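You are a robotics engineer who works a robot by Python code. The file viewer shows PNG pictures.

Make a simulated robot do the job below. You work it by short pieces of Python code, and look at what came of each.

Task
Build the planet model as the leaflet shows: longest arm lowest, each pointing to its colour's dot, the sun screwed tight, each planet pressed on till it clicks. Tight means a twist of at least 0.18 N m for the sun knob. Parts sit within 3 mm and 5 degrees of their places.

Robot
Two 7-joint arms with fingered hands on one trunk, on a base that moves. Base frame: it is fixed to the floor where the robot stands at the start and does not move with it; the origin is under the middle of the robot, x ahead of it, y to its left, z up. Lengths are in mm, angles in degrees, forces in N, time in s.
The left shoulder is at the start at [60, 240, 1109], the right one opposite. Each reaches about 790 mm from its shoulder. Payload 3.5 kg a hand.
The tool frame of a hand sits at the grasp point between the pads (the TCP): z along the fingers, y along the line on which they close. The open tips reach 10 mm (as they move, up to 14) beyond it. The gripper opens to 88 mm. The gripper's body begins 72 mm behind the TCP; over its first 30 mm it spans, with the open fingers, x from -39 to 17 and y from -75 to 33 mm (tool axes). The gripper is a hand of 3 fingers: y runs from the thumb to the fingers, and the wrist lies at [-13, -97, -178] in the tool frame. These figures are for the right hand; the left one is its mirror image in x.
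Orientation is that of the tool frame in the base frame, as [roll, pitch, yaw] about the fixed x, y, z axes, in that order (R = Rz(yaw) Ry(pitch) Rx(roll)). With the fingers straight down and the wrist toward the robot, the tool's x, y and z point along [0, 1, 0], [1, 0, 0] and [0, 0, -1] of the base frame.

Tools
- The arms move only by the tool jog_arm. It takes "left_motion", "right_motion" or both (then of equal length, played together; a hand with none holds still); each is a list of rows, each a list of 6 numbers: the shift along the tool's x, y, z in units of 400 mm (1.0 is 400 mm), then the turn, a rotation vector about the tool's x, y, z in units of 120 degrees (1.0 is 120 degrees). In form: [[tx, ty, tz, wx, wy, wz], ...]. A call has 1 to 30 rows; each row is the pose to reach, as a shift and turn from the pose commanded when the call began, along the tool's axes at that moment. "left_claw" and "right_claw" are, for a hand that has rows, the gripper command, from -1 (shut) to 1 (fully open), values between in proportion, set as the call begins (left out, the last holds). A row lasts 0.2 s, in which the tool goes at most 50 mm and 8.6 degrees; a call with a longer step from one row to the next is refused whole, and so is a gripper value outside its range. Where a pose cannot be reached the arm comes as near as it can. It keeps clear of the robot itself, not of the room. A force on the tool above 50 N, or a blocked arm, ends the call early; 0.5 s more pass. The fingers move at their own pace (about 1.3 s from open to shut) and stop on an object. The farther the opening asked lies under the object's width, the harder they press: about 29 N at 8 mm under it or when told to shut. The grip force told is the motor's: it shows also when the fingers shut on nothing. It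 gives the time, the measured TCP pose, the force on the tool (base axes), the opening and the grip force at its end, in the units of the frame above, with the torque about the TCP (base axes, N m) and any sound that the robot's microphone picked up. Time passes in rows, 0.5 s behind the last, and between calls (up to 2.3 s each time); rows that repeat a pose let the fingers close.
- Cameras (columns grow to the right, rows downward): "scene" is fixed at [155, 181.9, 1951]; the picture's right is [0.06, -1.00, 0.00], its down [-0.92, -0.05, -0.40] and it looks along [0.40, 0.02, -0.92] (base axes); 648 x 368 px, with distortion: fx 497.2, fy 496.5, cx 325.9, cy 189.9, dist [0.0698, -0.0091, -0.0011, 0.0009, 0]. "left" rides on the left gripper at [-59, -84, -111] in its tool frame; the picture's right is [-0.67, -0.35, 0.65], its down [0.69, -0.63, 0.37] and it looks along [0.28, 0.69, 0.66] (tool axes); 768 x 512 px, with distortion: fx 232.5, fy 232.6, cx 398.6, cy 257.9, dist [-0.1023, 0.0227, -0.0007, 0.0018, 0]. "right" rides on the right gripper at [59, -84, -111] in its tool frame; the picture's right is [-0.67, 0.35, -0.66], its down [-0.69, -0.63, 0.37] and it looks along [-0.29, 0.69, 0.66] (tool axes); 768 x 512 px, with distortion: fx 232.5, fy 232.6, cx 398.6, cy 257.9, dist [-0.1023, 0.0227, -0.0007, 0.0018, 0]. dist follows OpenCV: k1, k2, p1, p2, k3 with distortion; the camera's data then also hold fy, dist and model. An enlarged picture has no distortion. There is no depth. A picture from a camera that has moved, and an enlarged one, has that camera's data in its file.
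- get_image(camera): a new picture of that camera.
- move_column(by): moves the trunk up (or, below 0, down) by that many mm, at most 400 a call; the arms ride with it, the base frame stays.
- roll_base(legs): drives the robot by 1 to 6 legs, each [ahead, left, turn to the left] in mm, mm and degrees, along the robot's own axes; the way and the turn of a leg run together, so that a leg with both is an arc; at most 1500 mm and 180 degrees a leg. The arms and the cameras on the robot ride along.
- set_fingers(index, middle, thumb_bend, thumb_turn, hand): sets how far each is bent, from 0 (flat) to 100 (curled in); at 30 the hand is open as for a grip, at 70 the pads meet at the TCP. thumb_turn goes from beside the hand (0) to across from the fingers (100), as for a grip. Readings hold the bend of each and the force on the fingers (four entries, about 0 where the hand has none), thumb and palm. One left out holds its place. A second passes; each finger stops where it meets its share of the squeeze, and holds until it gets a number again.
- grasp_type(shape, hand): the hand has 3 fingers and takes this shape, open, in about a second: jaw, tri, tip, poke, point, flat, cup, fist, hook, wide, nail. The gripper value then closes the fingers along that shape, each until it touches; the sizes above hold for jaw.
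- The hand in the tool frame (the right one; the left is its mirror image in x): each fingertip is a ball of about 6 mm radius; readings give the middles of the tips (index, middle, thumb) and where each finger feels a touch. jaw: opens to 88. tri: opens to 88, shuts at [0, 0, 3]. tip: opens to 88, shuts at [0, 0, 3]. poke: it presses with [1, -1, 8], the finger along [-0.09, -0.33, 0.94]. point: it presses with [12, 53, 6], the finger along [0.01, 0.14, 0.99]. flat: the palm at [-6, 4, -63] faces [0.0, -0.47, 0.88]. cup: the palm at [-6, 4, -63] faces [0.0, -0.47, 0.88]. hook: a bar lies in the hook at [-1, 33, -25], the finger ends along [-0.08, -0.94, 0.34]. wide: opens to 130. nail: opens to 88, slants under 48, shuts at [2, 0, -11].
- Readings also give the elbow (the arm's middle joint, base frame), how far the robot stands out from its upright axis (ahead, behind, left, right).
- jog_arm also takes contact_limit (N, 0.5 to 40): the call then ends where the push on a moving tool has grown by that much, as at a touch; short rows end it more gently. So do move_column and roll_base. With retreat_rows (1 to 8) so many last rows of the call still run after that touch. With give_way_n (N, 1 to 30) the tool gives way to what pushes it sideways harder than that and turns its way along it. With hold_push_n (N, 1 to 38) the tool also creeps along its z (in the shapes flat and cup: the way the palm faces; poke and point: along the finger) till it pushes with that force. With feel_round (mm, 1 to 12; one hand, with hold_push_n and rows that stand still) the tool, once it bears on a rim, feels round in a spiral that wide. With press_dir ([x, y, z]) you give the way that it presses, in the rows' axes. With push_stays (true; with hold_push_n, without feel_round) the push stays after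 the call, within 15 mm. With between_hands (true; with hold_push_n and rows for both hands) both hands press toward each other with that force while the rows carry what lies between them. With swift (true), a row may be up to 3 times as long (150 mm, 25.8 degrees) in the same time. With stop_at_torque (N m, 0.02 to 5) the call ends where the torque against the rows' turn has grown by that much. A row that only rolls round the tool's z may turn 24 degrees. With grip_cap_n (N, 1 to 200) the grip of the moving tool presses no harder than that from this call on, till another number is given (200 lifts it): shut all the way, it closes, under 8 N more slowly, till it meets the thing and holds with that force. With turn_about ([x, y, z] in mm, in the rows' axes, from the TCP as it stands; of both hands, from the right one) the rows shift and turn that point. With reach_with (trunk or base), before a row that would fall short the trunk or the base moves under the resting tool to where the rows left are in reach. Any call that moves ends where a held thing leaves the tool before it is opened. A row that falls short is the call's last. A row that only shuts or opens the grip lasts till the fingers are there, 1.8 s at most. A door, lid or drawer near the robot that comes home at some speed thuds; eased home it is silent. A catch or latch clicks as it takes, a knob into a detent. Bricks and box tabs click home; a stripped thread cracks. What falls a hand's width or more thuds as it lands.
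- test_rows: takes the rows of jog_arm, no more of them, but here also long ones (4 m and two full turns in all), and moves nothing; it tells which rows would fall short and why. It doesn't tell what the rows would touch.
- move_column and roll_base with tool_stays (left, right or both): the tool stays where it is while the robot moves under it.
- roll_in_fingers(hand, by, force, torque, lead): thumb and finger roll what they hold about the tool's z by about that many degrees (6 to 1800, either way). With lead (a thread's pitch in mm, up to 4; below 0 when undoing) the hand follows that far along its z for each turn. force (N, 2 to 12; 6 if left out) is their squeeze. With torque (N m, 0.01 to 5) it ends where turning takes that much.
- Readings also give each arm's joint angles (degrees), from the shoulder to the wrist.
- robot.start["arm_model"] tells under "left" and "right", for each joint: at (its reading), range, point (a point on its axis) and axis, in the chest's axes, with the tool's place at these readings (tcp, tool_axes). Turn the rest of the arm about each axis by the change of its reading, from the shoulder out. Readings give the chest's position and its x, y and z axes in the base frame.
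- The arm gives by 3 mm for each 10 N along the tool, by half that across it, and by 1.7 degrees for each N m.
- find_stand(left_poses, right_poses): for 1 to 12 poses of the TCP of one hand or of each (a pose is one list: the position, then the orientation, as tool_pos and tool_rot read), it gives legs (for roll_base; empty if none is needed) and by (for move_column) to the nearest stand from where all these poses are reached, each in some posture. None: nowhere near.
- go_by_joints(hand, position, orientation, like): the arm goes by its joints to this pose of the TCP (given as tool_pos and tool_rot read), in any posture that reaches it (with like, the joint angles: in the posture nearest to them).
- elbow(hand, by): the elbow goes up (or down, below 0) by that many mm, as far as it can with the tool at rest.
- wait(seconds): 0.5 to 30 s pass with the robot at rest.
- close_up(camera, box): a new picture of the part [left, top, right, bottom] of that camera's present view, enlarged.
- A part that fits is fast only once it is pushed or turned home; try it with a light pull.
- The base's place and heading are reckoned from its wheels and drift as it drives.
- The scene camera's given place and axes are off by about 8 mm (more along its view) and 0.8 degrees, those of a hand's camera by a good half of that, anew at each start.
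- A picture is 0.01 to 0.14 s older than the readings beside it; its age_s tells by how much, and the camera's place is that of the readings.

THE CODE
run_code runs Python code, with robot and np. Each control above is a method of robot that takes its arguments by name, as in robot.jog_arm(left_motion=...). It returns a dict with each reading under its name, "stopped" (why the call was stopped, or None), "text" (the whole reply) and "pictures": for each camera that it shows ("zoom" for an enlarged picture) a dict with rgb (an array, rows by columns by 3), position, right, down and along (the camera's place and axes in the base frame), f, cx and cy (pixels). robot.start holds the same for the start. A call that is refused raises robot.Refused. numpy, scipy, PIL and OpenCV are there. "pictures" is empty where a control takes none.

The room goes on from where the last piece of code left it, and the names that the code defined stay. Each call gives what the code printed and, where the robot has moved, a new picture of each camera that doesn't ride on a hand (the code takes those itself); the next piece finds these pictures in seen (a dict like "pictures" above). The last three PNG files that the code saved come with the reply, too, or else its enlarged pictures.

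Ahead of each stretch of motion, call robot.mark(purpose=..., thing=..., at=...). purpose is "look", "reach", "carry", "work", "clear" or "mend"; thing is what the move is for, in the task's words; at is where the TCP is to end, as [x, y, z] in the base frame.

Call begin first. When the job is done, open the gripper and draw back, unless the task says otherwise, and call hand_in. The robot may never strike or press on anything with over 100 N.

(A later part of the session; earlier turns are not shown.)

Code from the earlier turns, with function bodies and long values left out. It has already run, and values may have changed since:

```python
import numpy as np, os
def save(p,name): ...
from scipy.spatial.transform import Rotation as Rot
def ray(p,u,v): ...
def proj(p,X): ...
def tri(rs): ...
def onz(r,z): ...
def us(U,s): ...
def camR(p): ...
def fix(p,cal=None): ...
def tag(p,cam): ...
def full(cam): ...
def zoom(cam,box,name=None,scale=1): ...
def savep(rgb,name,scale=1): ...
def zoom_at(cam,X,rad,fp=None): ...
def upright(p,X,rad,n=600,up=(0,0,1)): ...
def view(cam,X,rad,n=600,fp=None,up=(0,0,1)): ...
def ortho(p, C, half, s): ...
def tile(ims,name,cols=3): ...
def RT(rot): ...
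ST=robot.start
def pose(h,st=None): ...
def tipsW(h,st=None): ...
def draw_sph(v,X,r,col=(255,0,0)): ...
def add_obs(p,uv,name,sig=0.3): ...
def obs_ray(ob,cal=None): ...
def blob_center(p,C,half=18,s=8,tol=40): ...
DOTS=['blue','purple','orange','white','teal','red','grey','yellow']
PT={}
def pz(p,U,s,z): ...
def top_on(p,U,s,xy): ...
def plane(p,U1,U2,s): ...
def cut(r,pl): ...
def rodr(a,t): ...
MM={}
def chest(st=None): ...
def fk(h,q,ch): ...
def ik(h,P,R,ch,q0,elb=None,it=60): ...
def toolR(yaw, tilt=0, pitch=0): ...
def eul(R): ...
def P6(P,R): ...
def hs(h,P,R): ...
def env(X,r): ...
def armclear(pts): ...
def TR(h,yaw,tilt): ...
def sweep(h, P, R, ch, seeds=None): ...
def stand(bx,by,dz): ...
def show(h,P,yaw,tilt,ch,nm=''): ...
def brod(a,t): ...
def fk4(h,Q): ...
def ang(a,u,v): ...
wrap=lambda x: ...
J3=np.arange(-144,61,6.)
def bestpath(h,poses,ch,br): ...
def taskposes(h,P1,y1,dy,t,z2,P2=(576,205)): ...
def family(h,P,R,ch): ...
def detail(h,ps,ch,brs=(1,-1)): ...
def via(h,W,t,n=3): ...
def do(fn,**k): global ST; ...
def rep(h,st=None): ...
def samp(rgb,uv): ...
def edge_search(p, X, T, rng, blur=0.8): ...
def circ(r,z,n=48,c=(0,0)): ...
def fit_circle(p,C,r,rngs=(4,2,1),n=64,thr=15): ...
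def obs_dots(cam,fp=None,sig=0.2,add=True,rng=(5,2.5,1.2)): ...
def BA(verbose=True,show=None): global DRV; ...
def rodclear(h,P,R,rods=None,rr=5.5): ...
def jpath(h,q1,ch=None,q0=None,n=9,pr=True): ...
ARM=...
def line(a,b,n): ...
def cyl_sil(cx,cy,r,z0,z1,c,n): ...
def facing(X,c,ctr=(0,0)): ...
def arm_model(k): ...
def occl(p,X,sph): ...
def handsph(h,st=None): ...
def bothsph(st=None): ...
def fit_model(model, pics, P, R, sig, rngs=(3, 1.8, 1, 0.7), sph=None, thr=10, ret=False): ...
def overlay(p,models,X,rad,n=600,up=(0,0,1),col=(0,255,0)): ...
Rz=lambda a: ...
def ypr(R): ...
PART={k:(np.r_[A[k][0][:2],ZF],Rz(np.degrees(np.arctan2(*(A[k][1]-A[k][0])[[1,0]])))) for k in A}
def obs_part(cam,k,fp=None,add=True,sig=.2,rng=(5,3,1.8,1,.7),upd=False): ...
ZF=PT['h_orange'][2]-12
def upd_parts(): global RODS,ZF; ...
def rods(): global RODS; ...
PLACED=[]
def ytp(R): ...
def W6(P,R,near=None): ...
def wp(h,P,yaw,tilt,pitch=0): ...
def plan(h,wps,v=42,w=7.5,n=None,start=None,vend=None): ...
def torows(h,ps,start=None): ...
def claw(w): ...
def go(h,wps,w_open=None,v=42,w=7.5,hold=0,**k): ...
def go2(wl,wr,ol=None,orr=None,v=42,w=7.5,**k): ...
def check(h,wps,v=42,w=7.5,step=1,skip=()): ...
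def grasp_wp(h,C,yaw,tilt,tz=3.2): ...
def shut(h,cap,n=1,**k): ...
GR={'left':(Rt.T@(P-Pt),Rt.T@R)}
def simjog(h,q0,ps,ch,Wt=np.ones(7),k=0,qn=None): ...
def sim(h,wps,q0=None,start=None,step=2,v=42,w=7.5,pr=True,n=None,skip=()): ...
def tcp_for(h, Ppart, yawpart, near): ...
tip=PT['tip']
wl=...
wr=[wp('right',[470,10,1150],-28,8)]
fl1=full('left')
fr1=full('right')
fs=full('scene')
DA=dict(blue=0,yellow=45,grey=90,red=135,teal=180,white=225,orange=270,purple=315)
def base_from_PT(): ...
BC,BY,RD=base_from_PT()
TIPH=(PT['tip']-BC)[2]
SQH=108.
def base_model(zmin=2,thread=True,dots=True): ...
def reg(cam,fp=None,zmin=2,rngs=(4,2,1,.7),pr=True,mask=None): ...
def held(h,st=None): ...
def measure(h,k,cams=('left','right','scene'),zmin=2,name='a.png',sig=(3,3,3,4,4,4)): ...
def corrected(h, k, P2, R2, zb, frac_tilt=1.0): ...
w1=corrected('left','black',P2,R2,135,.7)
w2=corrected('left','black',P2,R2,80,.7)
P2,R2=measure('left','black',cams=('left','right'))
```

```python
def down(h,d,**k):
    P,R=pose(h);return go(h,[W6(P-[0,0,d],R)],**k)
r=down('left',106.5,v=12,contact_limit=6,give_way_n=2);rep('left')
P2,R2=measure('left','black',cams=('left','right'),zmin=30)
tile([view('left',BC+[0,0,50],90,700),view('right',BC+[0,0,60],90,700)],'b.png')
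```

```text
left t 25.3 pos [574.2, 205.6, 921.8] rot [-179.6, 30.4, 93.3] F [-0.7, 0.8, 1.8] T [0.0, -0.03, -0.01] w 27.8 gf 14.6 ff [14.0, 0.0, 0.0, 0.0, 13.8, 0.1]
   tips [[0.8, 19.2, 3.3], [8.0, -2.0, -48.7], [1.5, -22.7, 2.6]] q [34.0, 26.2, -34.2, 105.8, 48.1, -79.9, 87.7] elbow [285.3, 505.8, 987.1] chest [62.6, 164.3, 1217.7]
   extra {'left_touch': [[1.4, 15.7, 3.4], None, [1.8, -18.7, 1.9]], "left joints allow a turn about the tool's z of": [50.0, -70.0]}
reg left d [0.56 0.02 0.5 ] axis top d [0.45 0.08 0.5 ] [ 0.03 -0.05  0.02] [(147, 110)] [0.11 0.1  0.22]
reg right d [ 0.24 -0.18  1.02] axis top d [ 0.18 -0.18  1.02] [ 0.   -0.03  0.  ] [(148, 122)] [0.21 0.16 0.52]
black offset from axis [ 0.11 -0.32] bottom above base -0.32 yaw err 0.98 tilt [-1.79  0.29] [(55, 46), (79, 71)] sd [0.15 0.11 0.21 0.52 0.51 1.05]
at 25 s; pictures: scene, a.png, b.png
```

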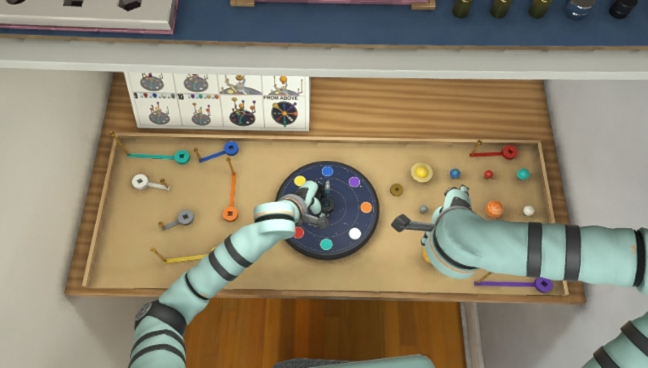

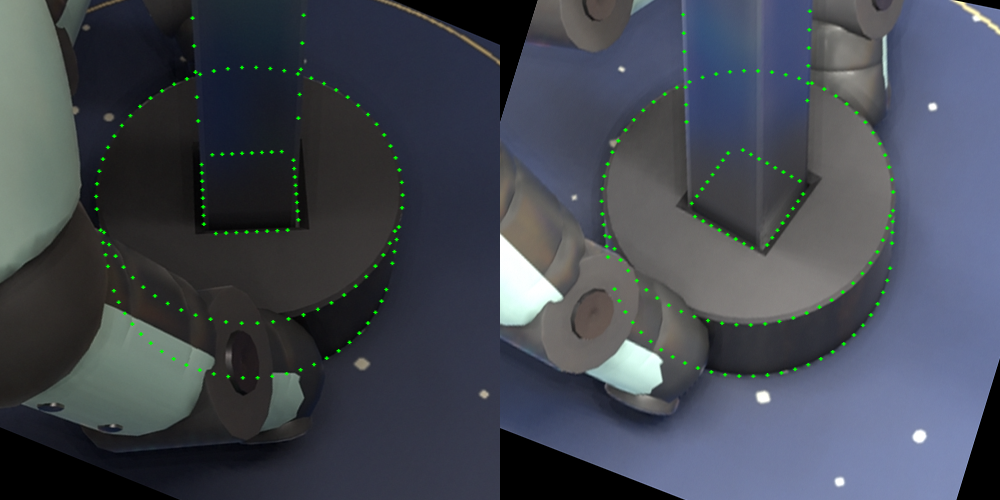

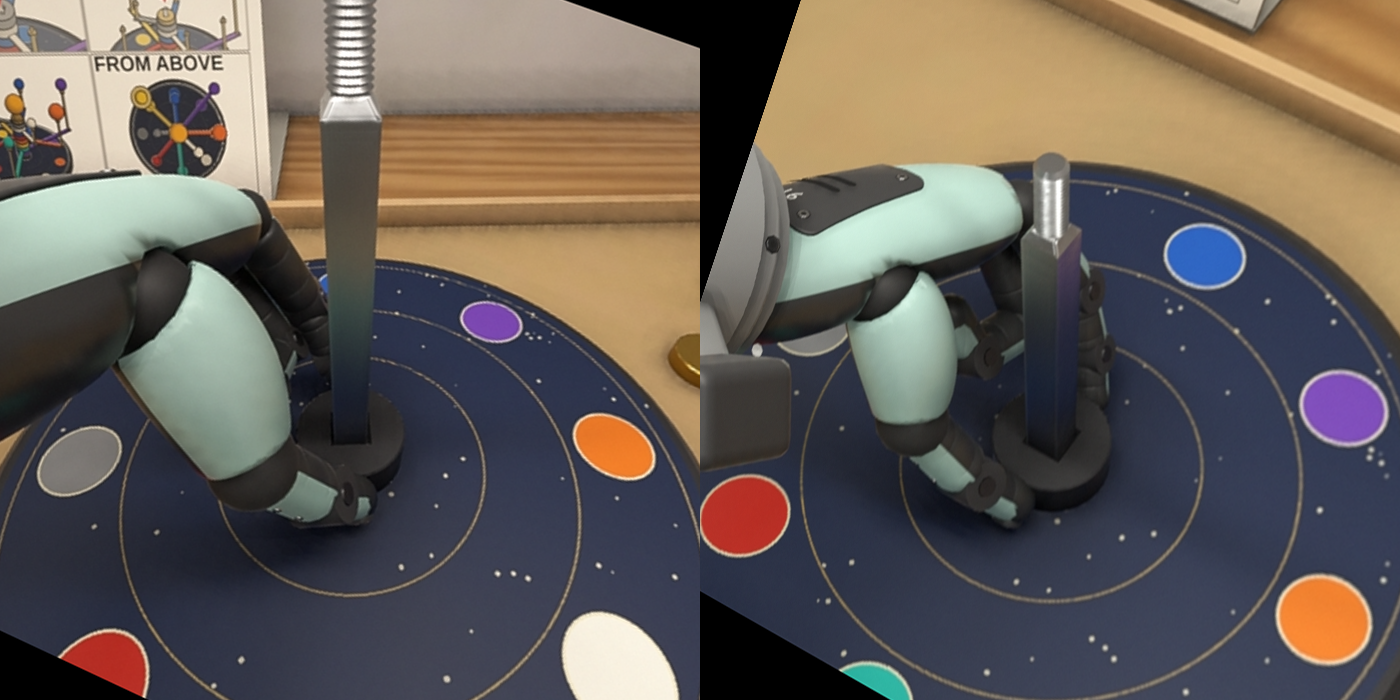

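```python
PLACED.append('black');PART['black']=(BC.copy(),Rz(BY));upd_parts()
fs=full('scene')
for k in('purple','yellow','red','teal'): obs_part('scene',k,fs,add=False,upd=True)
rods()
def swivel(h,q,dz,ch=None):
    ch=ch or chest();P,R,pts,_=fk(h,q,ch);E=pts[3];q=np.array(q,float);z1=E[2]+dz
    for _ in range(200):
        p,r,pts,axs=fk(h,q,ch);e=np.r_[P-p,200*Rot.from_matrix(R@r.T).as_rotvec()];J=np.r_[np.cross(axs,p-pts).T,200*axs.T]
        n=np.linalg.svd(J)[2][-1];v=(np.cross(axs[:3],pts[3]-pts[:3]).T@n[:3])[2]
        if abs(pts[3][2]-z1)<1 or abs(v)<8:break
        q+=np.degrees(np.linalg.pinv(J)@e+n*np.clip((z1-pts[3][2])/v,-.03,.03))
    return q,pts[3]
Pp=PART['purple'][0];TL=24
for dz in(0,25,40,50):
  for y1 in(165,185):
    q,E=swivel('right',ST['right_joint angles'],dz)
    wr=[wp('right',[460,-110,1080],-95,18),wp('right',Pp+[5,25,100],y1-350,TL),wp('right',Pp+[0,0,42],y1-360,TL)]
    qa,e,w1=sim('right',wr,q,pr=False)
    qb,e,w2=sim('right',[wp('right',Pp+[0,0,12],y1,TL)],qa,e,pr=False)
    wr3=[wp('right',Pp+[0,10,70],y1-3,TL),wp('right',[490,-30,985],y1-80,TL),wp('right',[560,170,1065],y1-130,TL),wp('right',[574,203,1062],y1-135,TL)]
    qc,e,w3=sim('right',wr3,qb,e,pr=False);qd,e,w4=sim('right',[wp('right',[574,203,935],y1-135,TL)],qc,e,pr=False)
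    print(dz,y1,q.round(),E.round(),w1.round(),w3.round(),w4.round(),qb.round(),qc.round())
```

```text
purple scene [ 429.84 -266.79  887.69] 93.3 [(162, 96)] True
yellow scene [452.37 435.48 887.69] 100.2 [(100, 66)] True
red scene [ 746.34 -225.27  887.69] 97.4 [(176, 110)] True
teal scene [685.25 555.54 887.69] 90.2 [(191, 133)] True
0 165 [ 126.   70.  -99.  136. -130.   97.  -87.] [ 299. -248. 1408.] [-19.   6.  29.  97.] [-21. -38.  30.  67.] [105. -39. 132.  55.] [  73.   68.  -97.   83. -116.  122.    7.] [  76.   38.  -58.   95. -127.   67.  210.]
0 185 [ 126.   70.  -99.  136. -130.   97.  -87.] [ 299. -248. 1408.] [-18.   7.  58.  97.] [-18.  -2.  59.  75.] [104.  -1. 131.  64.] [  77.   69. -102.   93. -125.  119.    1.] [  73.   32.  -51.   82. -113.   75.  174.]
25 165 [ 135.   69. -110.  136. -125.   88.  -82.] [ 286. -236. 1433.] [-8.  6. 29. 89.] [-10. -53.  30.  38.] [ 91. -63. 132.  28.] [  81.   67. -110.   83. -105.  113.   10.] [  99.   44.  -91.   95. -102.   38.  225.]
25 185 [ 135.   69. -110.  136. -125.   88.  -82.] [ 286. -236. 1433.] [-5.  7. 58. 89.] [-6. -5. 59. 52.] [ 98.  -5. 131.  42.] [  85.   67. -114.   93. -115.  110.    5.] [ 89.  40. -77.  83. -84.  52. 177.]
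40 165 [ 140.   67. -116.  136. -122.   83.  -80.] [ 278. -226. 1448.] [ 0.  7. 29. 84.] [ -2. -51.  30.  16.] [ 63. -68. 132.   5.] [  86.   65. -118.   83.  -99.  108.   11.] [ 117.   40. -117.   95.  -73.   16.  223.]
40 185 [ 140.   67. -116.  136. -122.   83.  -80.] [ 278. -226. 1448.] [ 4.  7. 58. 84.] [ 3. -1. 59. 42.] [ 82.  -1. 131.  33.] [  89.   65. -121.   93. -109.  105.    7.] [ 98.  41. -92.  83. -66.  42. 173.]
50 165 [ 143.   66. -120.  136. -120.   80.  -78.] [ 272. -219. 1458.] [ 6.  7. 29. 81.] [  5. -34.  30.  10.] [ 58. -37. 132.   2.] [  88.   64. -123.   83.  -95.  105.   11.] [ 122.   37. -125.   95.  -48.   10.  206.]
50 185 [ 143.   66. -120.  136. -120.   80.  -78.] [ 272. -219. 1458.] [11.  7. 58. 81.] [10.  3. 59. 37.] [ 73.   4. 131.  29.] [  92.   64. -126.   93. -106.  102.    8.] [ 104.   41. -100.   83.  -54.   37.  169.]
at 25 s; pictures: 206_zoom.png, 207_zoom.png, 208_zoom.png
```

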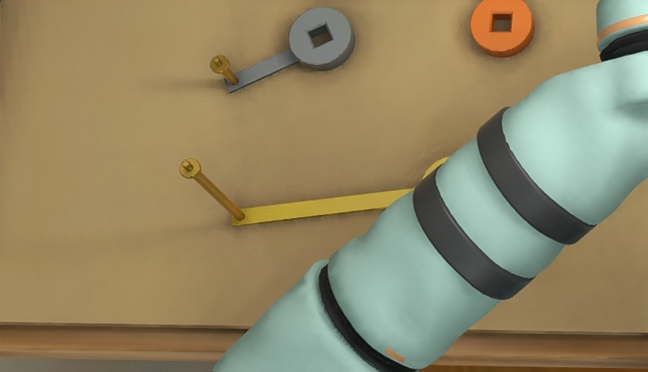

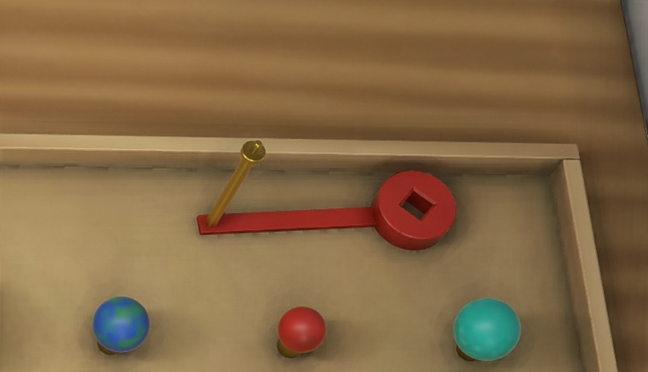

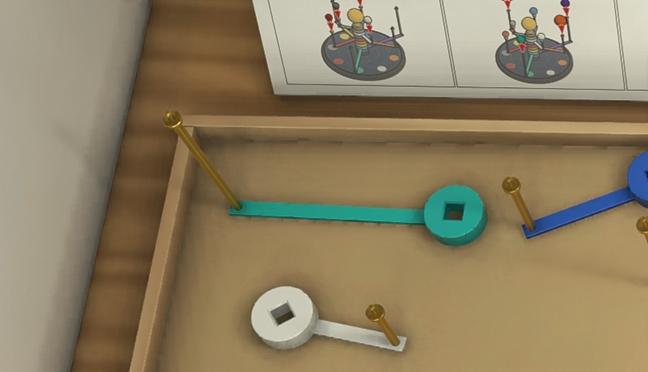

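```python
for dz in(50,65):
  for y1 in(195,205):
    q,E=swivel('right',ST['right_joint angles'],dz)
    wr=[wp('right',[470,-110,1070],-85,18),wp('right',Pp+[5,25,100],y1-350,TL),wp('right',Pp+[0,0,42],y1-360,TL)]
    qa,e,w1=sim('right',wr,q,pr=False)
    qb,e,w2=sim('right',[wp('right',Pp+[0,0,12],y1,TL)],qa,e,pr=False)
    wr3=[wp('right',Pp+[0,10,70],y1-3,TL),wp('right',[490,-30,985],y1-80,TL),wp('right',[560,170,1065],y1-130,TL),wp('right',[574,203,1062],y1-135,TL)]
    qc,e,w3=sim('right',wr3,qb,e,pr=False);qd,e,w4=sim('right',[wp('right',[574,203,935],y1-135,TL)],qc,e,pr=False)
    print(dz,y1,q.round(),E.round(),w1.round(),w3.round(),w4.round(),qb.round(),qc.round(),rodclear('right',Pp+[0,0,12],TR('right',y1,TL)))
Pk=PART['teal'][0];ch=chest()
for y1 in(-30,-22,-15,0):
    print(y1,rodclear('left',Pk+[0,0,12],TR('left',y1,TL)),env(*hs('left',Pk+[0,0,12],TR('left',y1,TL)))[:,0].min().round())
    for br in(1,-1):
        v,path=bestpath('left',taskposes('left',Pk+[0,0,12],y1,92.3,TL,948),ch,br)
        print('   ',br,round(v),path[0][0].round(),path[0][1].round(),path[9][0].round(),path[9][1].round(),path[-1][0].round())
```

```text
50 195 [ 143.   66. -120.  136. -120.   80.  -78.] [ 272. -219. 1458.] [ 8.  6. 73. 80.] [ 9. 19. 74. 52.] [ 82.  19. 131.  44.] [  92.   65. -126.   98. -113.  101.    6.] [ 97.  38. -90.  75. -59.  52. 153.] {'purple': (32, 1)}
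50 205 [ 143.   66. -120.  136. -120.   80.  -78.] [ 272. -219. 1458.] [ 8.  6. 67. 80.] [ 9. 18. 69. 65.] [ 86.  36. 131.  58.] [  94.   65. -128.  103. -119.   99.    4.] [ 95.  34. -86.  67. -60.  65. 137.] {'purple': (15, 1)}
65 195 [ 148.   64. -126.  136. -118.   74.  -76.] [ 263. -206. 1473.] [20.  6. 73. 75.] [20. 14. 74. 47.] [ 70.  26. 131.  40.] [  96.   63. -132.   98. -108.   96.    7.] [ 103.   38. -100.   75.  -44.   47.  147.] {'purple': (32, 1)}
65 205 [ 148.   64. -126.  136. -118.   74.  -76.] [ 263. -206. 1473.] [20.  7. 67. 75.] [21. 12. 69. 61.] [ 75.  40. 131.  54.] [  98.   63. -134.  103. -114.   94.    6.] [100.  34. -96.  67. -47.  61. 132.] {'purple': (15, 1)}
-30 {'teal': (1, 1), 'blue': (28, 15), 'white': (38, 11)} 46.0
    1 -99 [ 60.  29.  48.  26. 176.  92.  91.] [ 376.  544. 1162.] [ 124.   29. -114.  102. -127.   91.  -39.] [ 385.  383. 1386.] [ 111.   20. -120.   97. -136.   86.  -27.]
    -1 -99 [ 56.  34.  18.  26.  80. -91. -34.] [ 383.  532. 1162.] [  45.  -22.  -12.  100.   11. -148.  133.] [ 285.  259. 1015.] [  33.  -12.  -24.   95.    9. -130.  138.]
-22 {'teal': (10, 2), 'blue': (31, 15), 'white': (34, 11)} 52.0
    1 -99 [ 62.  28.  60.  26. 165.  89.  98.] [ 371.  557. 1171.] [ 129.   23. -120.   98. -116.   87.  -34.] [ 374.  349. 1400.] [ 112.   17. -120.   92. -131.   89.  -26.]
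    -1 -99 [ 60.  42. -24.  18. 119. -82. -27.] [ 376.  533. 1141.] [  48.  -22.  -12.   96.   14. -155.  147.] [ 290.  254. 1023.] [  36.  -13.  -24.   91.   11. -137.  150.]
-15 {'teal': (19, 2), 'blue': (34, 15), 'white': (30, 11)} 60.0
    1 -99 [ 62.  28.  60.  25. 165.  93. 104.] [ 373.  513. 1109.] [ 124.   24. -114.   94. -121.   99.  -37.] [ 386.  354. 1378.] [ 112.   14. -120.   88. -126.   92.  -25.]
    -1 -6 [ 62.  28.  60.  25.  41. -93. -21.] [ 373.  513. 1109.] [  49.  -29.   -6.   92.   -2. -149.  143.] [ 278.  227. 1035.] [  36.  -20.  -18.   87.   -0. -135.  150.]
0 {'teal': (40, 2), 'blue': (36, 16), 'white': (25, 11)} 81.0
    1 -99 [ 55.  16.  60.  51. 162.  95. 117.] [ 360.  465. 1056.] [ 122.   18. -114.   84. -116.  109.  -36.] [ 388.  330. 1364.] [ 106.   12. -114.   78. -127.  106.  -28.]
    -1 -8 [ 42.  42.  -6.  50.  88. -70.  10.] [ 309.  573. 1066.] [  55.  -31.    0.   82.    3. -163.  169.] [ 287.  214. 1058.] [  42.  -24.  -12.   76.    2. -146.  171.]
at 25 s; pictures: none, as the robot has not moved
```

```python
def carry_wps(h,Pk,y1,dy,tl,lift=70,mid=None):
    a=np.r_[Pk[:2],Pk[2]+lift];b=np.r_[BC[:2],1063];m=(a+b)/2 if mid is None else np.array(mid,float)
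    if mid is None: m[2]=1050
    return [wp(h,a,y1,tl),wp(h,m,y1+dy*.55,tl),wp(h,b+(a-b)*[.06,.06,0]+[0,0,6],y1+dy*.97,tl),wp(h,b,y1+dy,tl)]
for y1 in(10,20,30,40):
    P=Pk+[0,0,12];R=TR('left',y1,TL);f=family('left',P,R,ch)[1]
    print(y1,rodclear('left',P,R))
    for i in np.where(f['sc']>0)[0][::2]:
        q=f['q'][i];qc,e,w3=sim('left',carry_wps('left',Pk,y1,92.3,TL),q,(P,R),pr=False);qd,e,w4=sim('left',[wp('left',[573,204,948],y1+92.3,TL)],qc,e,pr=False)
        print('   ',q.round(),f['E'][i].round(),w3.round(),w4.round(),qc.round())
```

```text
10 {'blue': (31, 16), 'white': (25, 11)}
    [  91.   56. -144.   60.   44.   22.  109.] [ 369.  569. 1250.] [ 49. -34.  98.   2.] [ 70. -38. 133.  88.] [ 133.    7. -132.   76.  152.  -96.  206.]
    [  87.   60. -132.   60.   23.   18.  124.] [ 357.  586. 1240.] [ 50. -25.  98.   2.] [ 78. -29. 133.  79.] [ 138.    1. -142.   76.  161.  -87.  197.]
    [  82.   62. -120.   61.   -3.   17.  144.] [ 346.  600. 1228.] [ 48. -99.  98.   1.] [ 106. -116.  133.   77.] [ 138.  -49. -218.   76.   20.   88.  271.]
    [  76.   64. -108.   61.  -29.   18.  162.] [ 335.  610. 1214.] [  48. -106.   98.    1.] [ 106. -121.  133.   73.] [ 144.  -44. -205.   75.   13.   83.  278.]
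    [  38.   42.   -6.   60. -138.   66.  170.] [ 291.  578. 1052.] [ 71. -93.  98.  68.] [101. -97. 133. 180.] [  99.   19.  -82.   77. -204.  188.  265.]
    [  38.   35.    6.   60. -150.   73.  163.] [ 297.  555. 1035.] [ 70. -85.  98.  75.] [ 98. -86. 133. 193.] [ 100.   19.  -84.   77. -210.  197.  257.]
    [  39.   28.   18.   60. -162.   79.  156.] [ 305.  529. 1024.] [ 51. -78.  98.  81.] [ 93. -79. 133. 205.] [ 102.   19.  -87.   77. -214.  205.  250.]
20 {'blue': (27, 16), 'white': (24, 3)}
    [  94.   57. -144.   67.   71.   10.   96.] [ 367.  570. 1262.] [ 44. -46. 112.   1.] [ 65. -47. 130. 102.] [ 127.    8. -127.   68.  158. -110.  218.]
    [  74.   67. -102.   68.  -85.   14. -137.] [ 325.  620. 1214.] [ 52.  19. 112.  15.] [ 71.  30. 130. 123.] [ 115.   14. -107.   68. -125.  131.  -39.]
    [  67.   67.  -90.   68.  -94.   20. -137.] [ 316.  627. 1196.] [ 41.  11. 112.  21.] [ 77.  19. 130. 133.] [ 110.   15.  -99.   69. -140.  141.  -46.]
    [  61.   67.  -78.   68. -102.   25. -139.] [ 307.  631. 1178.] [ 34.   4. 112.  27.] [ 84.   6. 130. 141.] [ 107.   16.  -94.   69. -151.  150.  -52.]
    [  55.   65.  -66.   68. -109.   31. -142.] [ 298.  633. 1158.] [ 30.  -4. 112.  33.] [ 88.  -5. 130. 148.] [ 104.   16.  -90.   69. -162.  157.  -59.]
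    [  49.   63.  -54.   68. -115.   37. -146.] [ 291.  631. 1136.] [ 30. -12. 112.  39.] [ 92. -15. 130. 154.] [ 103.   16.  -87.   69. -171.  164.  -65.]
    [  43.   59.  -42.   67. -123.   44. -151.] [ 285.  626. 1113.] [ 33. -20. 112.  45.] [ 94. -25. 130. 161.] [ 101.   15.  -86.   69. -179.  171.  -72.]
    [  39.   54.  -30.   67. -130.   50. -157.] [ 280.  616. 1088.] [ 41. -29. 112.  52.] [ 96. -35. 130. 168.] [ 101.   15.  -85.   69. -186.  178.  -79.]
    [  36.   48.  -18.   67. -139.   57. -164.] [ 278.  600. 1063.] [ 55. -38. 112.  59.] [ 95. -46. 130. 176.] [ 101.   15.  -85.   69. -194.  185.  -86.]
    [ 49.   7.  54.  68. 160.  87. 142.] [ 338.  430. 1019.] [ 43. -60. 112.  90.] [ 98. -80. 130. 143.] [ 73. -43.  35.  68.  26. 150. 232.]
30 {'blue': (22, 16), 'white': (20, 3)}
    [  88.   63. -126.   73. -139.   10.  -60.] [ 348.  596. 1251.] [ 39.   7. 111.   7.] [ 65.  20. 128. 114.] [ 123.    6. -125.   59.  -97.  121.  -35.]
    [  81.   66. -114.   73. -128.   15.  -80.] [ 336.  610. 1235.] [ 46.  22. 111.  16.] [ 69.  25. 128. 124.] [ 117.    9. -113.   59. -116.  132.  -38.]
    [  75.   67. -102.   73. -126.   20.  -92.] [ 325.  621. 1217.] [ 50.  16. 111.  21.] [ 74.  24. 128. 132.] [ 112.   11. -105.   60. -130.  141.  -43.]
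    [  68.   68.  -90.   73. -126.   26. -101.] [ 314.  628. 1199.] [ 41.   9. 111.  27.] [ 79.  16. 128. 139.] [ 109.   12.  -99.   60. -141.  149.  -48.]
    [  61.   67.  -78.   73. -128.   31. -108.] [ 305.  633. 1179.] [ 35.   2. 111.  32.] [ 83.   5. 128. 146.] [ 107.   12.  -95.   60. -152.  156.  -54.]
    [  54.   66.  -66.   73. -131.   36. -115.] [ 296.  635. 1158.] [ 32.  -5. 111.  38.] [ 87.  -5. 128. 152.] [ 105.   12.  -92.   60. -161.  163.  -60.]
    [  48.   63.  -54.   73. -135.   42. -122.] [ 288.  633. 1135.] [ 31. -13. 111.  43.] [ 89. -16. 128. 159.] [ 104.   12.  -90.   60. -170.  169.  -66.]
    [  42.   59.  -42.   73. -140.   47. -130.] [ 281.  628. 1110.] [ 35. -22. 111.  49.] [ 90. -26. 128. 165.] [ 103.   12.  -88.   60. -178.  176.  -73.]
    [  38.   54.  -30.   72. -146.   54. -138.] [ 276.  617. 1083.] [ 44. -30. 111.  55.] [ 91. -36. 128. 173.] [ 103.   12.  -88.   60. -184.  183.  -79.]
    [  35.   47.  -18.   72. -153.   60. -147.] [ 273.  599. 1056.] [ 60. -40. 111.  62.] [ 89. -47. 128. 183.] [ 104.   12.  -89.   60. -190.  190.  -87.]
    [  33.   40.   -6.   72. -161.   66. -157.] [ 273.  574. 1031.] [ 67. -52. 111.  69.] [ 87. -55. 128. 196.] [ 105.   12.  -92.   60. -195.  198.  -94.]
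    [ 45.   6.  48.  73. 158.  83. 157.] [ 324.  423. 1005.] [ 34. -60. 111.  86.] [102. -76. 128. 162.] [ 81. -40.  45.  59.  14. 162. 232.]
    [ 51.   1.  60.  73. 151.  83. 149.] [ 341.  397. 1020.] [ 47. -68. 111.  85.] [102. -89. 128. 145.] [ 84. -42.  52.  59.  17. 154. 240.]
40 {'blue': (17, 16), 'white': (19, 3)}
    [  97.   55. -144.   76. -161.   16.  -18.] [ 372.  560. 1276.] [ 39. -21. 111.  13.] [ 71.  -9. 128. 112.] [ 128.   -7. -153.   49.  -63.  118.  -41.]
    [  92.   60. -132.   76. -149.   20.  -42.] [ 358.  582. 1262.] [ 35.   2. 111.  18.] [ 67.  11. 128. 119.] [ 122.    1. -134.   49.  -88.  126.  -38.]
    [  86.   64. -120.   76. -144.   24.  -57.] [ 345.  600. 1246.] [ 40.  20. 111.  25.] [ 69.  20. 128. 126.] [ 118.    4. -122.   49. -105.  135.  -39.]
    [  79.   66. -108.   77. -142.   29.  -69.] [ 333.  613. 1228.] [ 47.  20. 111.  30.] [ 73.  22. 128. 133.] [ 114.    6. -113.   50. -120.  142.  -42.]
    [  72.   67.  -96.   77. -142.   34.  -78.] [ 322.  622. 1210.] [ 50.  13. 111.  35.] [ 77.  15. 128. 140.] [ 111.    8. -106.   50. -133.  150.  -46.]
    [  65.   67.  -84.   77. -143.   38.  -86.] [ 312.  629. 1189.] [ 42.   6. 111.  39.] [ 81.   8. 128. 146.] [ 108.    8. -100.   50. -144.  157.  -52.]
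    [  58.   66.  -72.   77. -145.   43.  -94.] [ 303.  632. 1168.] [ 38.  -2. 111.  44.] [ 84.   1. 128. 152.] [ 106.    8.  -96.   50. -154.  164.  -58.]
    [  51.   64.  -60.   76. -148.   47. -102.] [ 294.  632. 1145.] [ 36. -10. 111.  49.] [ 86. -10. 128. 159.] [ 105.    8.  -94.   50. -164.  171.  -64.]
    [  45.   60.  -48.   76. -152.   52. -110.] [ 286.  628. 1119.] [ 38. -18. 111.  54.] [ 87. -21. 128. 165.] [ 105.    9.  -93.   50. -171.  178.  -71.]
    [  40.   55.  -36.   76. -157.   58. -119.] [ 279.  619. 1092.] [ 44. -27. 111.  59.] [ 87. -33. 128. 173.] [ 105.    9.  -93.   50. -178.  184.  -77.]
    [  36.   49.  -24.   76. -163.   63. -128.] [ 274.  604. 1063.] [ 57. -37. 111.  65.] [ 86. -45. 128. 185.] [ 106.    8.  -94.   50. -183.  191.  -84.]
    [ 48.  -1.  54.  76. 148.  78. 165.] [ 329.  389. 1008.] [ 37. -69. 111.  81.] [102. -82. 128. 167.] [ 92. -38.  65.  50.   3. 167. 241.]
at 25 s; pictures: none, as the robot has not moved
```

```python
def release(h,wps,w_open=54,wait=2,v=42,w=7.5,**k):
    ps=plan(h,wps,v,w);rows=[[0.]*6]*wait+torows(h,ps)
    return do('jog_arm',**{h+'_motion':rows,h+'_claw':claw(w_open)},**k)
Pt,Rt=pose('left');y0=ytp(Rt)[0]
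wl=[wp('left',Pt+[0,18,30],y0,30),wp('left',[580,330,1090],y0+8,26)]
q,e,_=sim('left',wl,step=3)
Ph=Pk+[0,0,60];Rh=TR('left',29,TL);f=family('left',Ph,Rh,ch)[1]
for j in(-126,-114,-102):
    i=list(J3).index(j);print(f['q'][i].round(),f['E'][i].round())
q1=f['q'][list(J3).index(-114)]
jpath('left',q1,q0=q,n=11);
```

```text
[574. 212. 933.] 3 [ 35.  27. -33. 106.  50. -81.  87.] [285. 507. 995.] 41 38
   [ 576.  281. 1032.] 6 [ 40.  38. -24. 116.  69. -97.  96.] [ 305.  555. 1044.] 74 28
   [ 580.  330. 1090.] 11 [  45.   47.  -19.  117.   81. -107.  103.] [ 314.  584. 1087.] 82 27
7 rows; arm,joint,hand,J6 [ 41.  27. 109.  81.] {}
[  94.   68. -126.   77. -117.   13.  -84.] [ 334.  606. 1281.]
[  87.   70. -114.   78. -116.   19.  -95.] [ 324.  619. 1264.]
[  80.   72. -102.   78. -118.   24. -102.] [ 314.  630. 1246.]
   [ 580.  330. 1090.] z [ 0.09 -0.43 -0.9 ] E [ 314.  584. 1087.] arm 97 hand [316. 636. 178. 109.] {}
   [ 629.  345. 1088.] z [ 0.29 -0.14 -0.95] E [ 324.  586. 1106.] arm 107 hand [335. 627. 168. 119.] {}
   [ 673.  364. 1099.] z [ 0.52  0.18 -0.83] E [ 332.  588. 1124.] arm 109 hand [346. 636. 175. 135.] {}
   [ 708.  377. 1122.] z [ 0.73  0.43 -0.53] E [ 338.  590. 1143.] arm 107 hand [349. 662. 174. 155.] {}
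   [ 730.  378. 1148.] z [ 0.87  0.49 -0.08] E [ 341.  593. 1161.] arm 104 hand [343. 657. 160. 176.] {}
   [ 740.  365. 1165.] z [0.88 0.3  0.36] E [ 343.  596. 1179.] arm 101 hand [316. 651. 170. 195.] {}
   [ 738.  346. 1156.] z [ 0.8  -0.13  0.59] E [ 343.  600. 1197.] arm 98 hand [289. 655. 173. 200.] {}
   [ 729.  340. 1117.] z [ 0.64 -0.6   0.48] E [ 341.  604. 1215.] arm 93 hand [271. 668. 151. 212.] {}
   [ 718.  366. 1054.] z [ 0.47 -0.88  0.05] E [ 337.  609. 1232.] arm 88 hand [231. 691. 108. 211.] {}
   [704. 439. 988.] z [ 0.33 -0.8  -0.51] E [ 331.  614. 1248.] arm 83 hand [186. 759.  68. 236.] {'blue': (34, 7), 'orange': (27, 16)}
   [685. 555. 948.] z [ 0.2  -0.36 -0.91] E [ 324.  619. 1264.] arm 78 hand [137. 829.  36. 232.] {'blue': (22, 16)}
at 25 s; pictures: none, as the robot has not moved
```

```python
wl=[wp('left',Pt+[0,18,30],y0,30),wp('left',[560,350,1070],y0+8,26)]
robot.mark(purpose='clear',thing='black spacer',at=[560,350,1070])
r=release('left',wl);rep('left')
robot.mark(purpose='reach',thing='purple arm',at=(Pp+[0,0,11]).tolist())
r=do('grasp_type',shape='tip',hand='right')
r=do('elbow',hand='right',by=65);rep('right');print(r['stands out'])
y1=197
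wr=[wp('right',[470,-110,1070],-85,18),wp('right',Pp+[5,25,100],y1-350,TL),wp('right',Pp+[0,0,42],y1-360,TL)]
sim('right',wr,step=3);check('right',wr);
savep(view('scene',BC+[0,0,40],140,700,up=(1,0,0))['rgb'],'a.png')
```

```text
left t 28.6 pos [560.2, 349.9, 1068.9] rot [-179.9, 26.2, 101.6] F [0.1, 0.4, -0.3] T [0.01, 0.01, -0.02] w 52.9 gf 0.0 ff [0.0, 0.0, 0.0, 0.0, 0.1, 0.0]
   tips [[0.9, 32.1, 2.5], [7.8, -4.0, -40.1], [0.5, -33.4, 2.3]] q [38.9, 50.0, -16.6, 122.8, 80.5, -103.8, 102.5] elbow [285.5, 607.5, 1078.0] chest [62.8, 164.6, 1217.7]
   extra {"left joints allow a turn about the tool's z of": [140.0, -50.0]}
right t 30.6 pos [469.0, 9.8, 1151.3] rot [-179.9, -8.1, 62.1] F [0.5, 1.1, -0.3] T [0.01, 0.01, -0.01] w 85.5 gf 0.0 ff [0.1, 0.0, 0.0, 0.1, 0.0, 0.0]
   tips [[0.2, 48.1, 2.5], [-8.2, -3.3, -38.1], [-0.9, -50.2, 1.0]] q [148.8, 63.1, -126.4, 135.6, -117.2, 73.4, -75.2] elbow [262.1, -200.3, 1475.0] chest [64.0, 164.2, 1217.1]
[537.0, 251.0, 519.0, 439.0]
   [ 469.    5. 1148.] -30 [ 148.   63. -127.  136. -118.   74.  -73.] [ 266. -203. 1473.] 84 8
   [ 470.  -40. 1116.] -51 [ 144.   63. -131.  138. -125.   82.  -53.] [ 279. -206. 1462.] 80 6
   [ 470.  -85. 1087.] -73 [ 139.   61. -135.  137. -127.   89.  -37.] [ 298. -207. 1446.] 79 7
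   [ 469. -128. 1060.] -94 [ 133.   61. -136.  132. -126.   95.  -24.] [ 316. -210. 1425.] 75 11
   [ 459. -167. 1041.] -115 [ 128.   62. -137.  127. -121.  100.  -14.] [ 326. -220. 1405.] 64 10
   [ 445. -208. 1018.] -137 [ 121.   64. -138.  120. -116.  103.   -5.] [ 331. -238. 1380.] 47 9
   [ 432. -254.  964.] -158 [ 109.   66. -136.  108. -110.  101.    3.] [ 339. -259. 1334.] 25 11
   [ 430. -267.  930.] -163 [ 102.   65. -135.  102. -108.   98.    5.] [ 346. -262. 1307.] 21 12
21 rows; arm,joint,hand,J6 [21.  6. 72. 74.] {'purple': (35, 2)}
21 rows every row is in reach
right fingertips at the last pose, as now bent (base frame): [[384.0, -282.0, 927.0], [425.0, -244.0, 961.0], [477.0, -253.0, 928.0]]
  rods {'purple': (35, 2)} env [653.  72.  18. 146.]
at 31 s; pictures: scene, a.png
```

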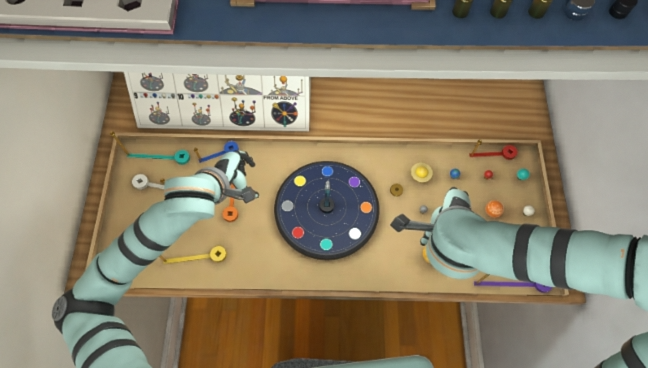

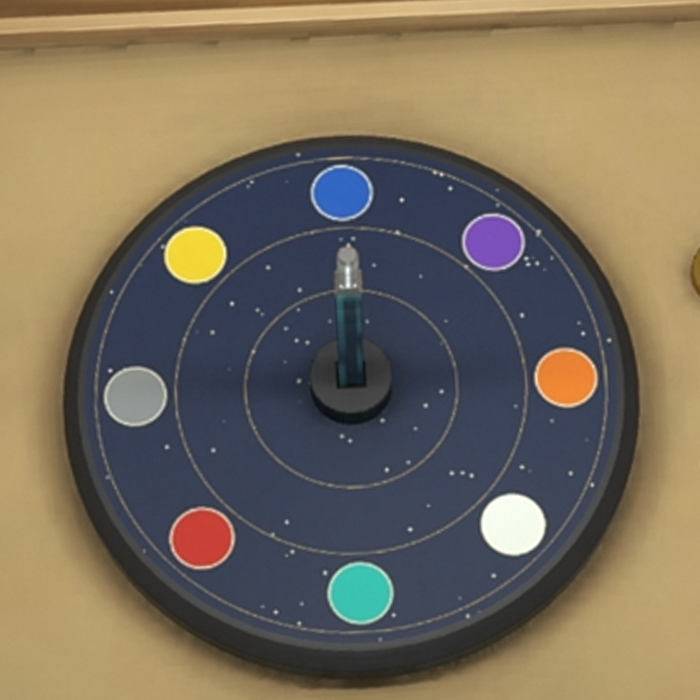

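```python
wr=[wp('right',[515,-110,1060],-85,18),wp('right',Pp+[12,30,112],y1-348,TL)]
q,e,_=sim('right',wr,step=30)
r=go('right',wr,w_open=54);rep('right');print(r['stands out'],q.round())
fr1=full('right');savep(fr1['rgb'],'a.png')
```

```text
[ 473.    5. 1147.] -30 [ 148.   63. -127.  135. -118.   74.  -73.] [ 268. -202. 1473.] 85 9
   [ 442. -237. 1000.] -151 [ 116.   66. -137.  112. -111.  104.   -2.] [ 333. -250. 1360.] 34 10
19 rows; arm,joint,hand,J6 [34.  9. 94. 74.] {}
right t 34.9 pos [441.7, -237.9, 999.3] rot [179.8, -24.2, -61.1] F [-0.7, 0.0, 0.1] T [0.03, 0.01, -0.03] w 51.9 gf 0.1 ff [0.1, 0.0, 0.0, 0.1, 0.1, 0.0]
   tips [[0.0, 32.8, 2.8], [-7.1, -3.1, -40.2], [-0.2, -34.0, 2.2]] q [108.7, 70.3, -127.1, 112.6, -120.6, 113.3, -4.9] elbow [323.4, -271.0, 1337.5] chest [63.0, 163.1, 1218.4]
   extra {"right joints allow a turn about the tool's z of": [160.0, -70.0]}
[537.0, 251.0, 518.0, 514.0] [ 116.   66. -137.  112. -111.  104.   -2.]
at 35 s; pictures: scene, a.png
```

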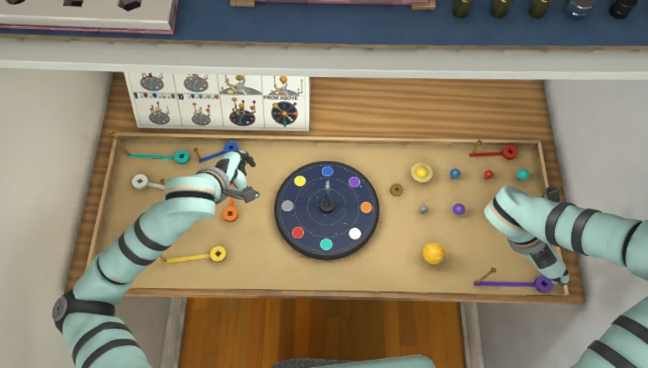

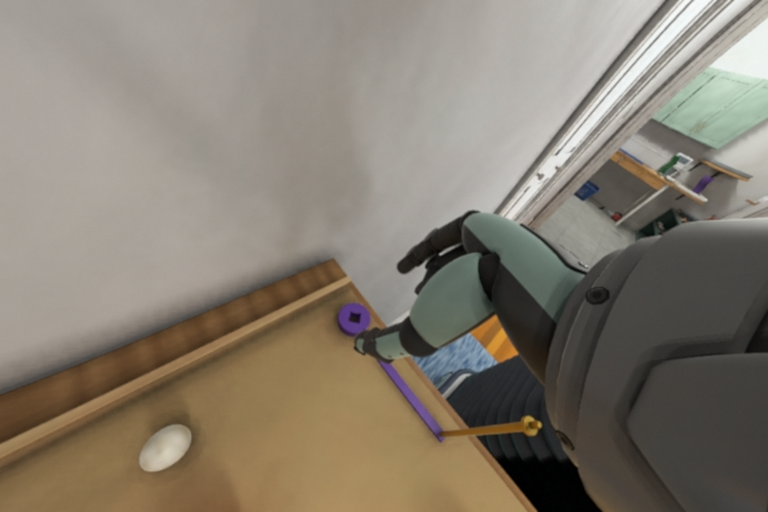

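```python
zw=zoom('right',[0,230,380,440],'a.png',1.5)
for U in((333,259),(0,394)): print([onz(ray(fr1,*U),z) for z in(ZF-3,ZF-6)])
z,P,R=obs_part('right','purple',fr1,add=False)
print(fit_model(arm_model('purple'),[z],P,R,[5,5,5,.01,.01,3],sph=bothsph())[::2])
for y in(197,207,215):
  for tl in(24,30):
    for dzz in(42,12):
        f=family('right',Pp+[0,0,dzz],TR('right',y,tl),chest())[1]
        print(y,tl,dzz,[(j,f['E'][list(J3).index(j)].round().tolist()) for j in(-126,-138)],rodclear('right',Pp+[0,0,dzz],TR('right',y,tl)))
```

```text
[array([ 403.78, -355.25,  884.69]), array([ 402.34, -357.12,  881.69])]
[array([ 658.8 , -346.27,  884.69]), array([ 660.47, -348.03,  881.69])]
purple right [ 428.87 -268.47  887.69] 92.8 [(155, 108)] True
(array([ 429.42, -268.08,  889.02]), [(154, 116)])
197 24 42 [(-126, [336.0, -279.0, 1292.0]), (-138, [350.0, -255.0, 1314.0])] {'purple': (35, 2)}
197 24 12 [(-126, [346.0, -273.0, 1272.0]), (-138, [362.0, -248.0, 1294.0])] {'purple': (29, 1)}
197 30 42 [(-126, [344.0, -272.0, 1287.0]), (-138, [359.0, -246.0, 1309.0])] {'purple': (23, 2)}
197 30 12 [(-126, [353.0, -265.0, 1267.0]), (-138, [369.0, -239.0, 1288.0])] {'purple': (16, 1)}
207 24 42 [(-126, [331.0, -283.0, 1294.0]), (-138, [346.0, -259.0, 1317.0])] {'purple': (24, 2)}
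207 24 12 [(-126, [342.0, -277.0, 1274.0]), (-138, [358.0, -252.0, 1297.0])] {'purple': (12, 1)}
207 30 42 [(-126, [338.0, -277.0, 1288.0]), (-138, [354.0, -251.0, 1312.0])] {'purple': (11, 2)}
207 30 12 [(-126, [348.0, -271.0, 1268.0]), (-138, [365.0, -243.0, 1291.0])] {'purple': (-2, 1)}
215 24 42 [(-126, [326.0, -288.0, 1294.0]), (-138, [341.0, -264.0, 1318.0])] {'purple': (18, 2)}
215 24 12 [(-126, [337.0, -282.0, 1275.0]), (-138, [354.0, -256.0, 1298.0])] {'purple': (1, 1)}
215 30 42 [(-126, [333.0, -283.0, 1289.0]), (-138, [349.0, -257.0, 1313.0])] {'purple': (4, 1)}
215 30 12 [(-126, [343.0, -277.0, 1269.0]), (-138, [361.0, -249.0, 1292.0])] {'purple': (-14, 1)}
at 35 s; pictures: a.png
```

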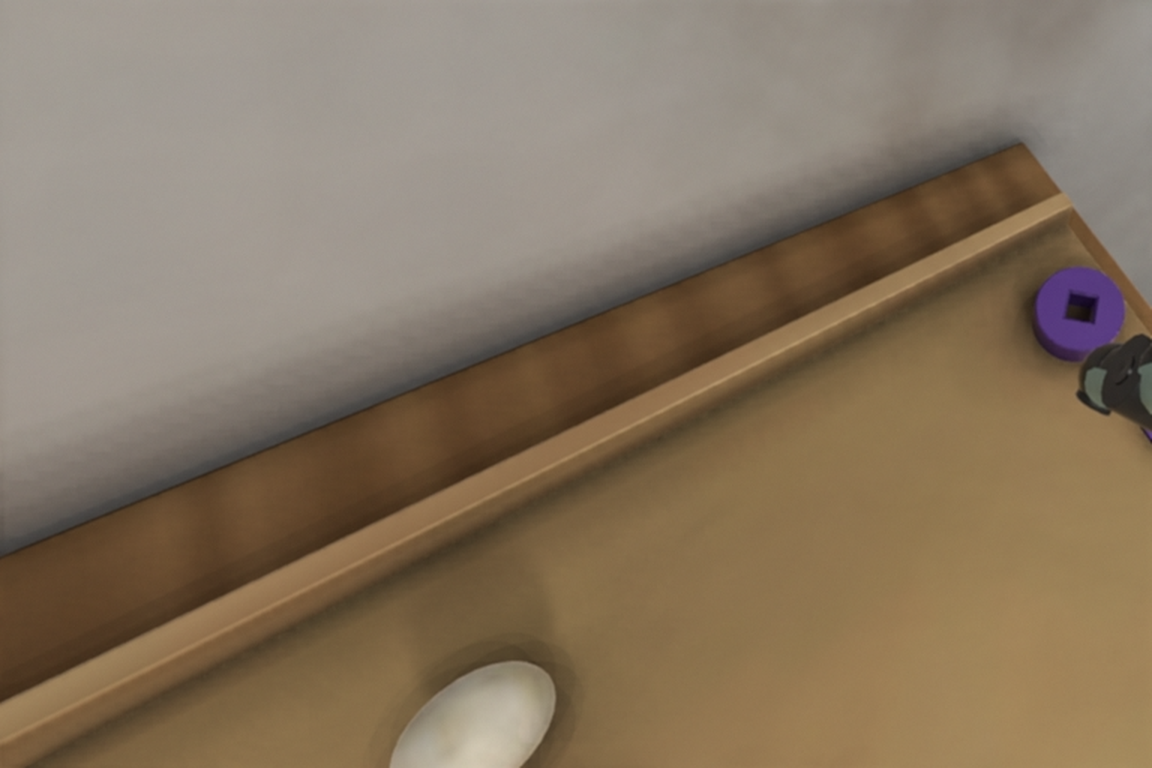

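```python
def simjog(h,q0,ps,ch):
    q=np.array(q0,float);out=[];rg=MM[h]['rg']
    for P,R in ps:
        for _ in range(3):
            p,r,pts,axs=fk(h,q,ch)
            e=np.r_[P-p,200*Rot.from_matrix(R@r.T).as_rotvec()];J=np.r_[np.cross(axs,p-pts).T,200*axs.T]
            Ji=J.T@np.linalg.inv(J@J.T+25*np.eye(6));g=np.maximum(0,rg[:,0]+20-q)-np.maximum(0,q-rg[:,1]+20)
            q=q+np.degrees(Ji@e)+0.6*(np.eye(7)-np.linalg.pinv(J)@J)@g
        out.append((q.copy(),fk(h,q,ch)[2][3]))
    return out
Pp=np.array([429.2,-268.1,ZF+.5]);PART['purple']=(Pp,Rz(92.8));rods()
res=[]
for y1,tl in((192,28),(197,27)):
    qa,e,w1=sim('right',[wp('right',Pp+[0,6,45],y1-360,tl),wp('right',Pp+[0,0,12],y1-360,tl)],pr=False)
    print(y1,tl,w1.round(),qa.round(),rodclear('right',*e))
    for mx,my,mz,dy in((490,-30,985,80),(540,-100,990,55),(560,-60,1000,60),(540,-120,985,75),(580,-100,1000,85),(520,-60,1000,50)):
        wr3=[wp('right',Pp+[10,22,55],y1-3,tl),wp('right',[mx,my,mz],y1-dy,tl),wp('right',[575,170,1062],y1-128,tl),wp('right',[573,204,1062],y1-135,tl)]
        qc,e2,w3=sim('right',wr3,qa,e,pr=False);print('   ',mx,my,mz,dy,w3.round(),qc.round())
```

```text
192 28 [  9.  20.  74. 105.] [  90.   64. -123.   97. -116.  105.    9.] {'purple': (29, 1)}
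    490 -30 985 80 [12. 14. 79. 54.] [ 92.  38. -83.  75. -65.  54. 158.]
    540 -100 990 55 [12. 14. 79. 54.] [ 92.  38. -83.  75. -65.  54. 158.]
    560 -60 1000 60 [12. 14. 79. 54.] [ 92.  38. -84.  75. -64.  54. 158.]
    540 -120 985 75 [12. 15. 79. 53.] [ 94.  38. -86.  75. -62.  53. 157.]
    580 -100 1000 85 [ 12. -55.  80.  97.] [ 118.  -13.  -29.  -53. -104.   97.   85.]
    520 -60 1000 50 [12. 13. 79. 55.] [ 91.  38. -81.  75. -67.  55. 159.]
197 27 [  7.  20.  72. 104.] [  90.   65. -124.  100. -119.  104.    7.] {'purple': (21, 1)}
    490 -30 985 80 [11. 21. 77. 61.] [ 90.  36. -79.  72. -68.  61. 151.]
    540 -100 990 55 [10. 21. 77. 61.] [ 91.  36. -80.  72. -68.  61. 151.]
    560 -60 1000 60 [10. 20. 77. 61.] [ 91.  36. -80.  72. -67.  61. 151.]
    540 -120 985 75 [11. 22. 77. 60.] [ 92.  36. -82.  72. -65.  60. 150.]
    580 -100 1000 85 [ 11. -51.  77. 101.] [ 116.  -12.  -32.  -49. -106.  101.   82.]
    520 -60 1000 50 [10. 21. 77. 62.] [ 90.  36. -78.  72. -70.  62. 151.]
at 35 s; pictures: none, as the robot has not moved
```

```python
y1=194;tl=28
r=go('right',[wp('right',Pp+[2,8,60],y1-358,tl),wp('right',Pp+[0,1,34],y1-360,tl)],v=22,w=4);rep('right');print(r['stands out'])
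def look_part(h,k,name='a.png'):
    fp=full(h);P,R=PART[k];L,top=ARM.get(k,(0,14));sp=bothsph()
    zs_=[zoom_at(h,P+[0,0,6],30,fp)]
    if k in ARM: zs_.append(zoom_at(h,P+R@[L*.7,0,top*.3],max(L*.5,top*.6)+10,fp))
    P2,R2,info,sd=fit_model(arm_model(k),zs_,P,R,[5,5,2.5,.05,.05,4],rngs=(5,3,2,1,.7),sph=sp)
    print(k,P2,ypr(R2),info,sd[:3],'was',P)
    ims=[overlay(zs_[0],[(arm_model(k),P2,R2)],P2+[0,0,6],30,500),fp['rgb']]
    if name: tile(ims,name)
    return P2,R2
P2,R2=look_part('right','purple')
```

```text
right t 36.6 pos [429.4, -267.3, 921.8] rot [-179.8, -27.9, -76.1] F [1.1, 0.5, 0.4] T [0.0, 0.02, 0.01] w 51.9 gf 0.1 ff [0.1, 0.1, 0.0, 0.1, 0.0, 0.0]
   tips [[0.0, 32.8, 2.8], [-7.1, -3.1, -40.2], [-0.2, -34.0, 2.2]] q [93.4, 66.8, -123.7, 101.5, -117.7, 107.1, 7.8] elbow [340.0, -276.7, 1281.1] chest [62.9, 162.9, 1218.4]
   extra {"right joints allow a turn about the tool's z of": [130.0, -80.0]}
[537.0, 251.0, 518.0, 518.0]
purple [ 428.67 -267.1   889.46] [93.36  0.   -0.  ] [(82, 72), (40, 32)] [0.31 0.12 0.53] was [ 429.2  -268.1   888.19]
at 37 s; pictures: scene, a.png
```

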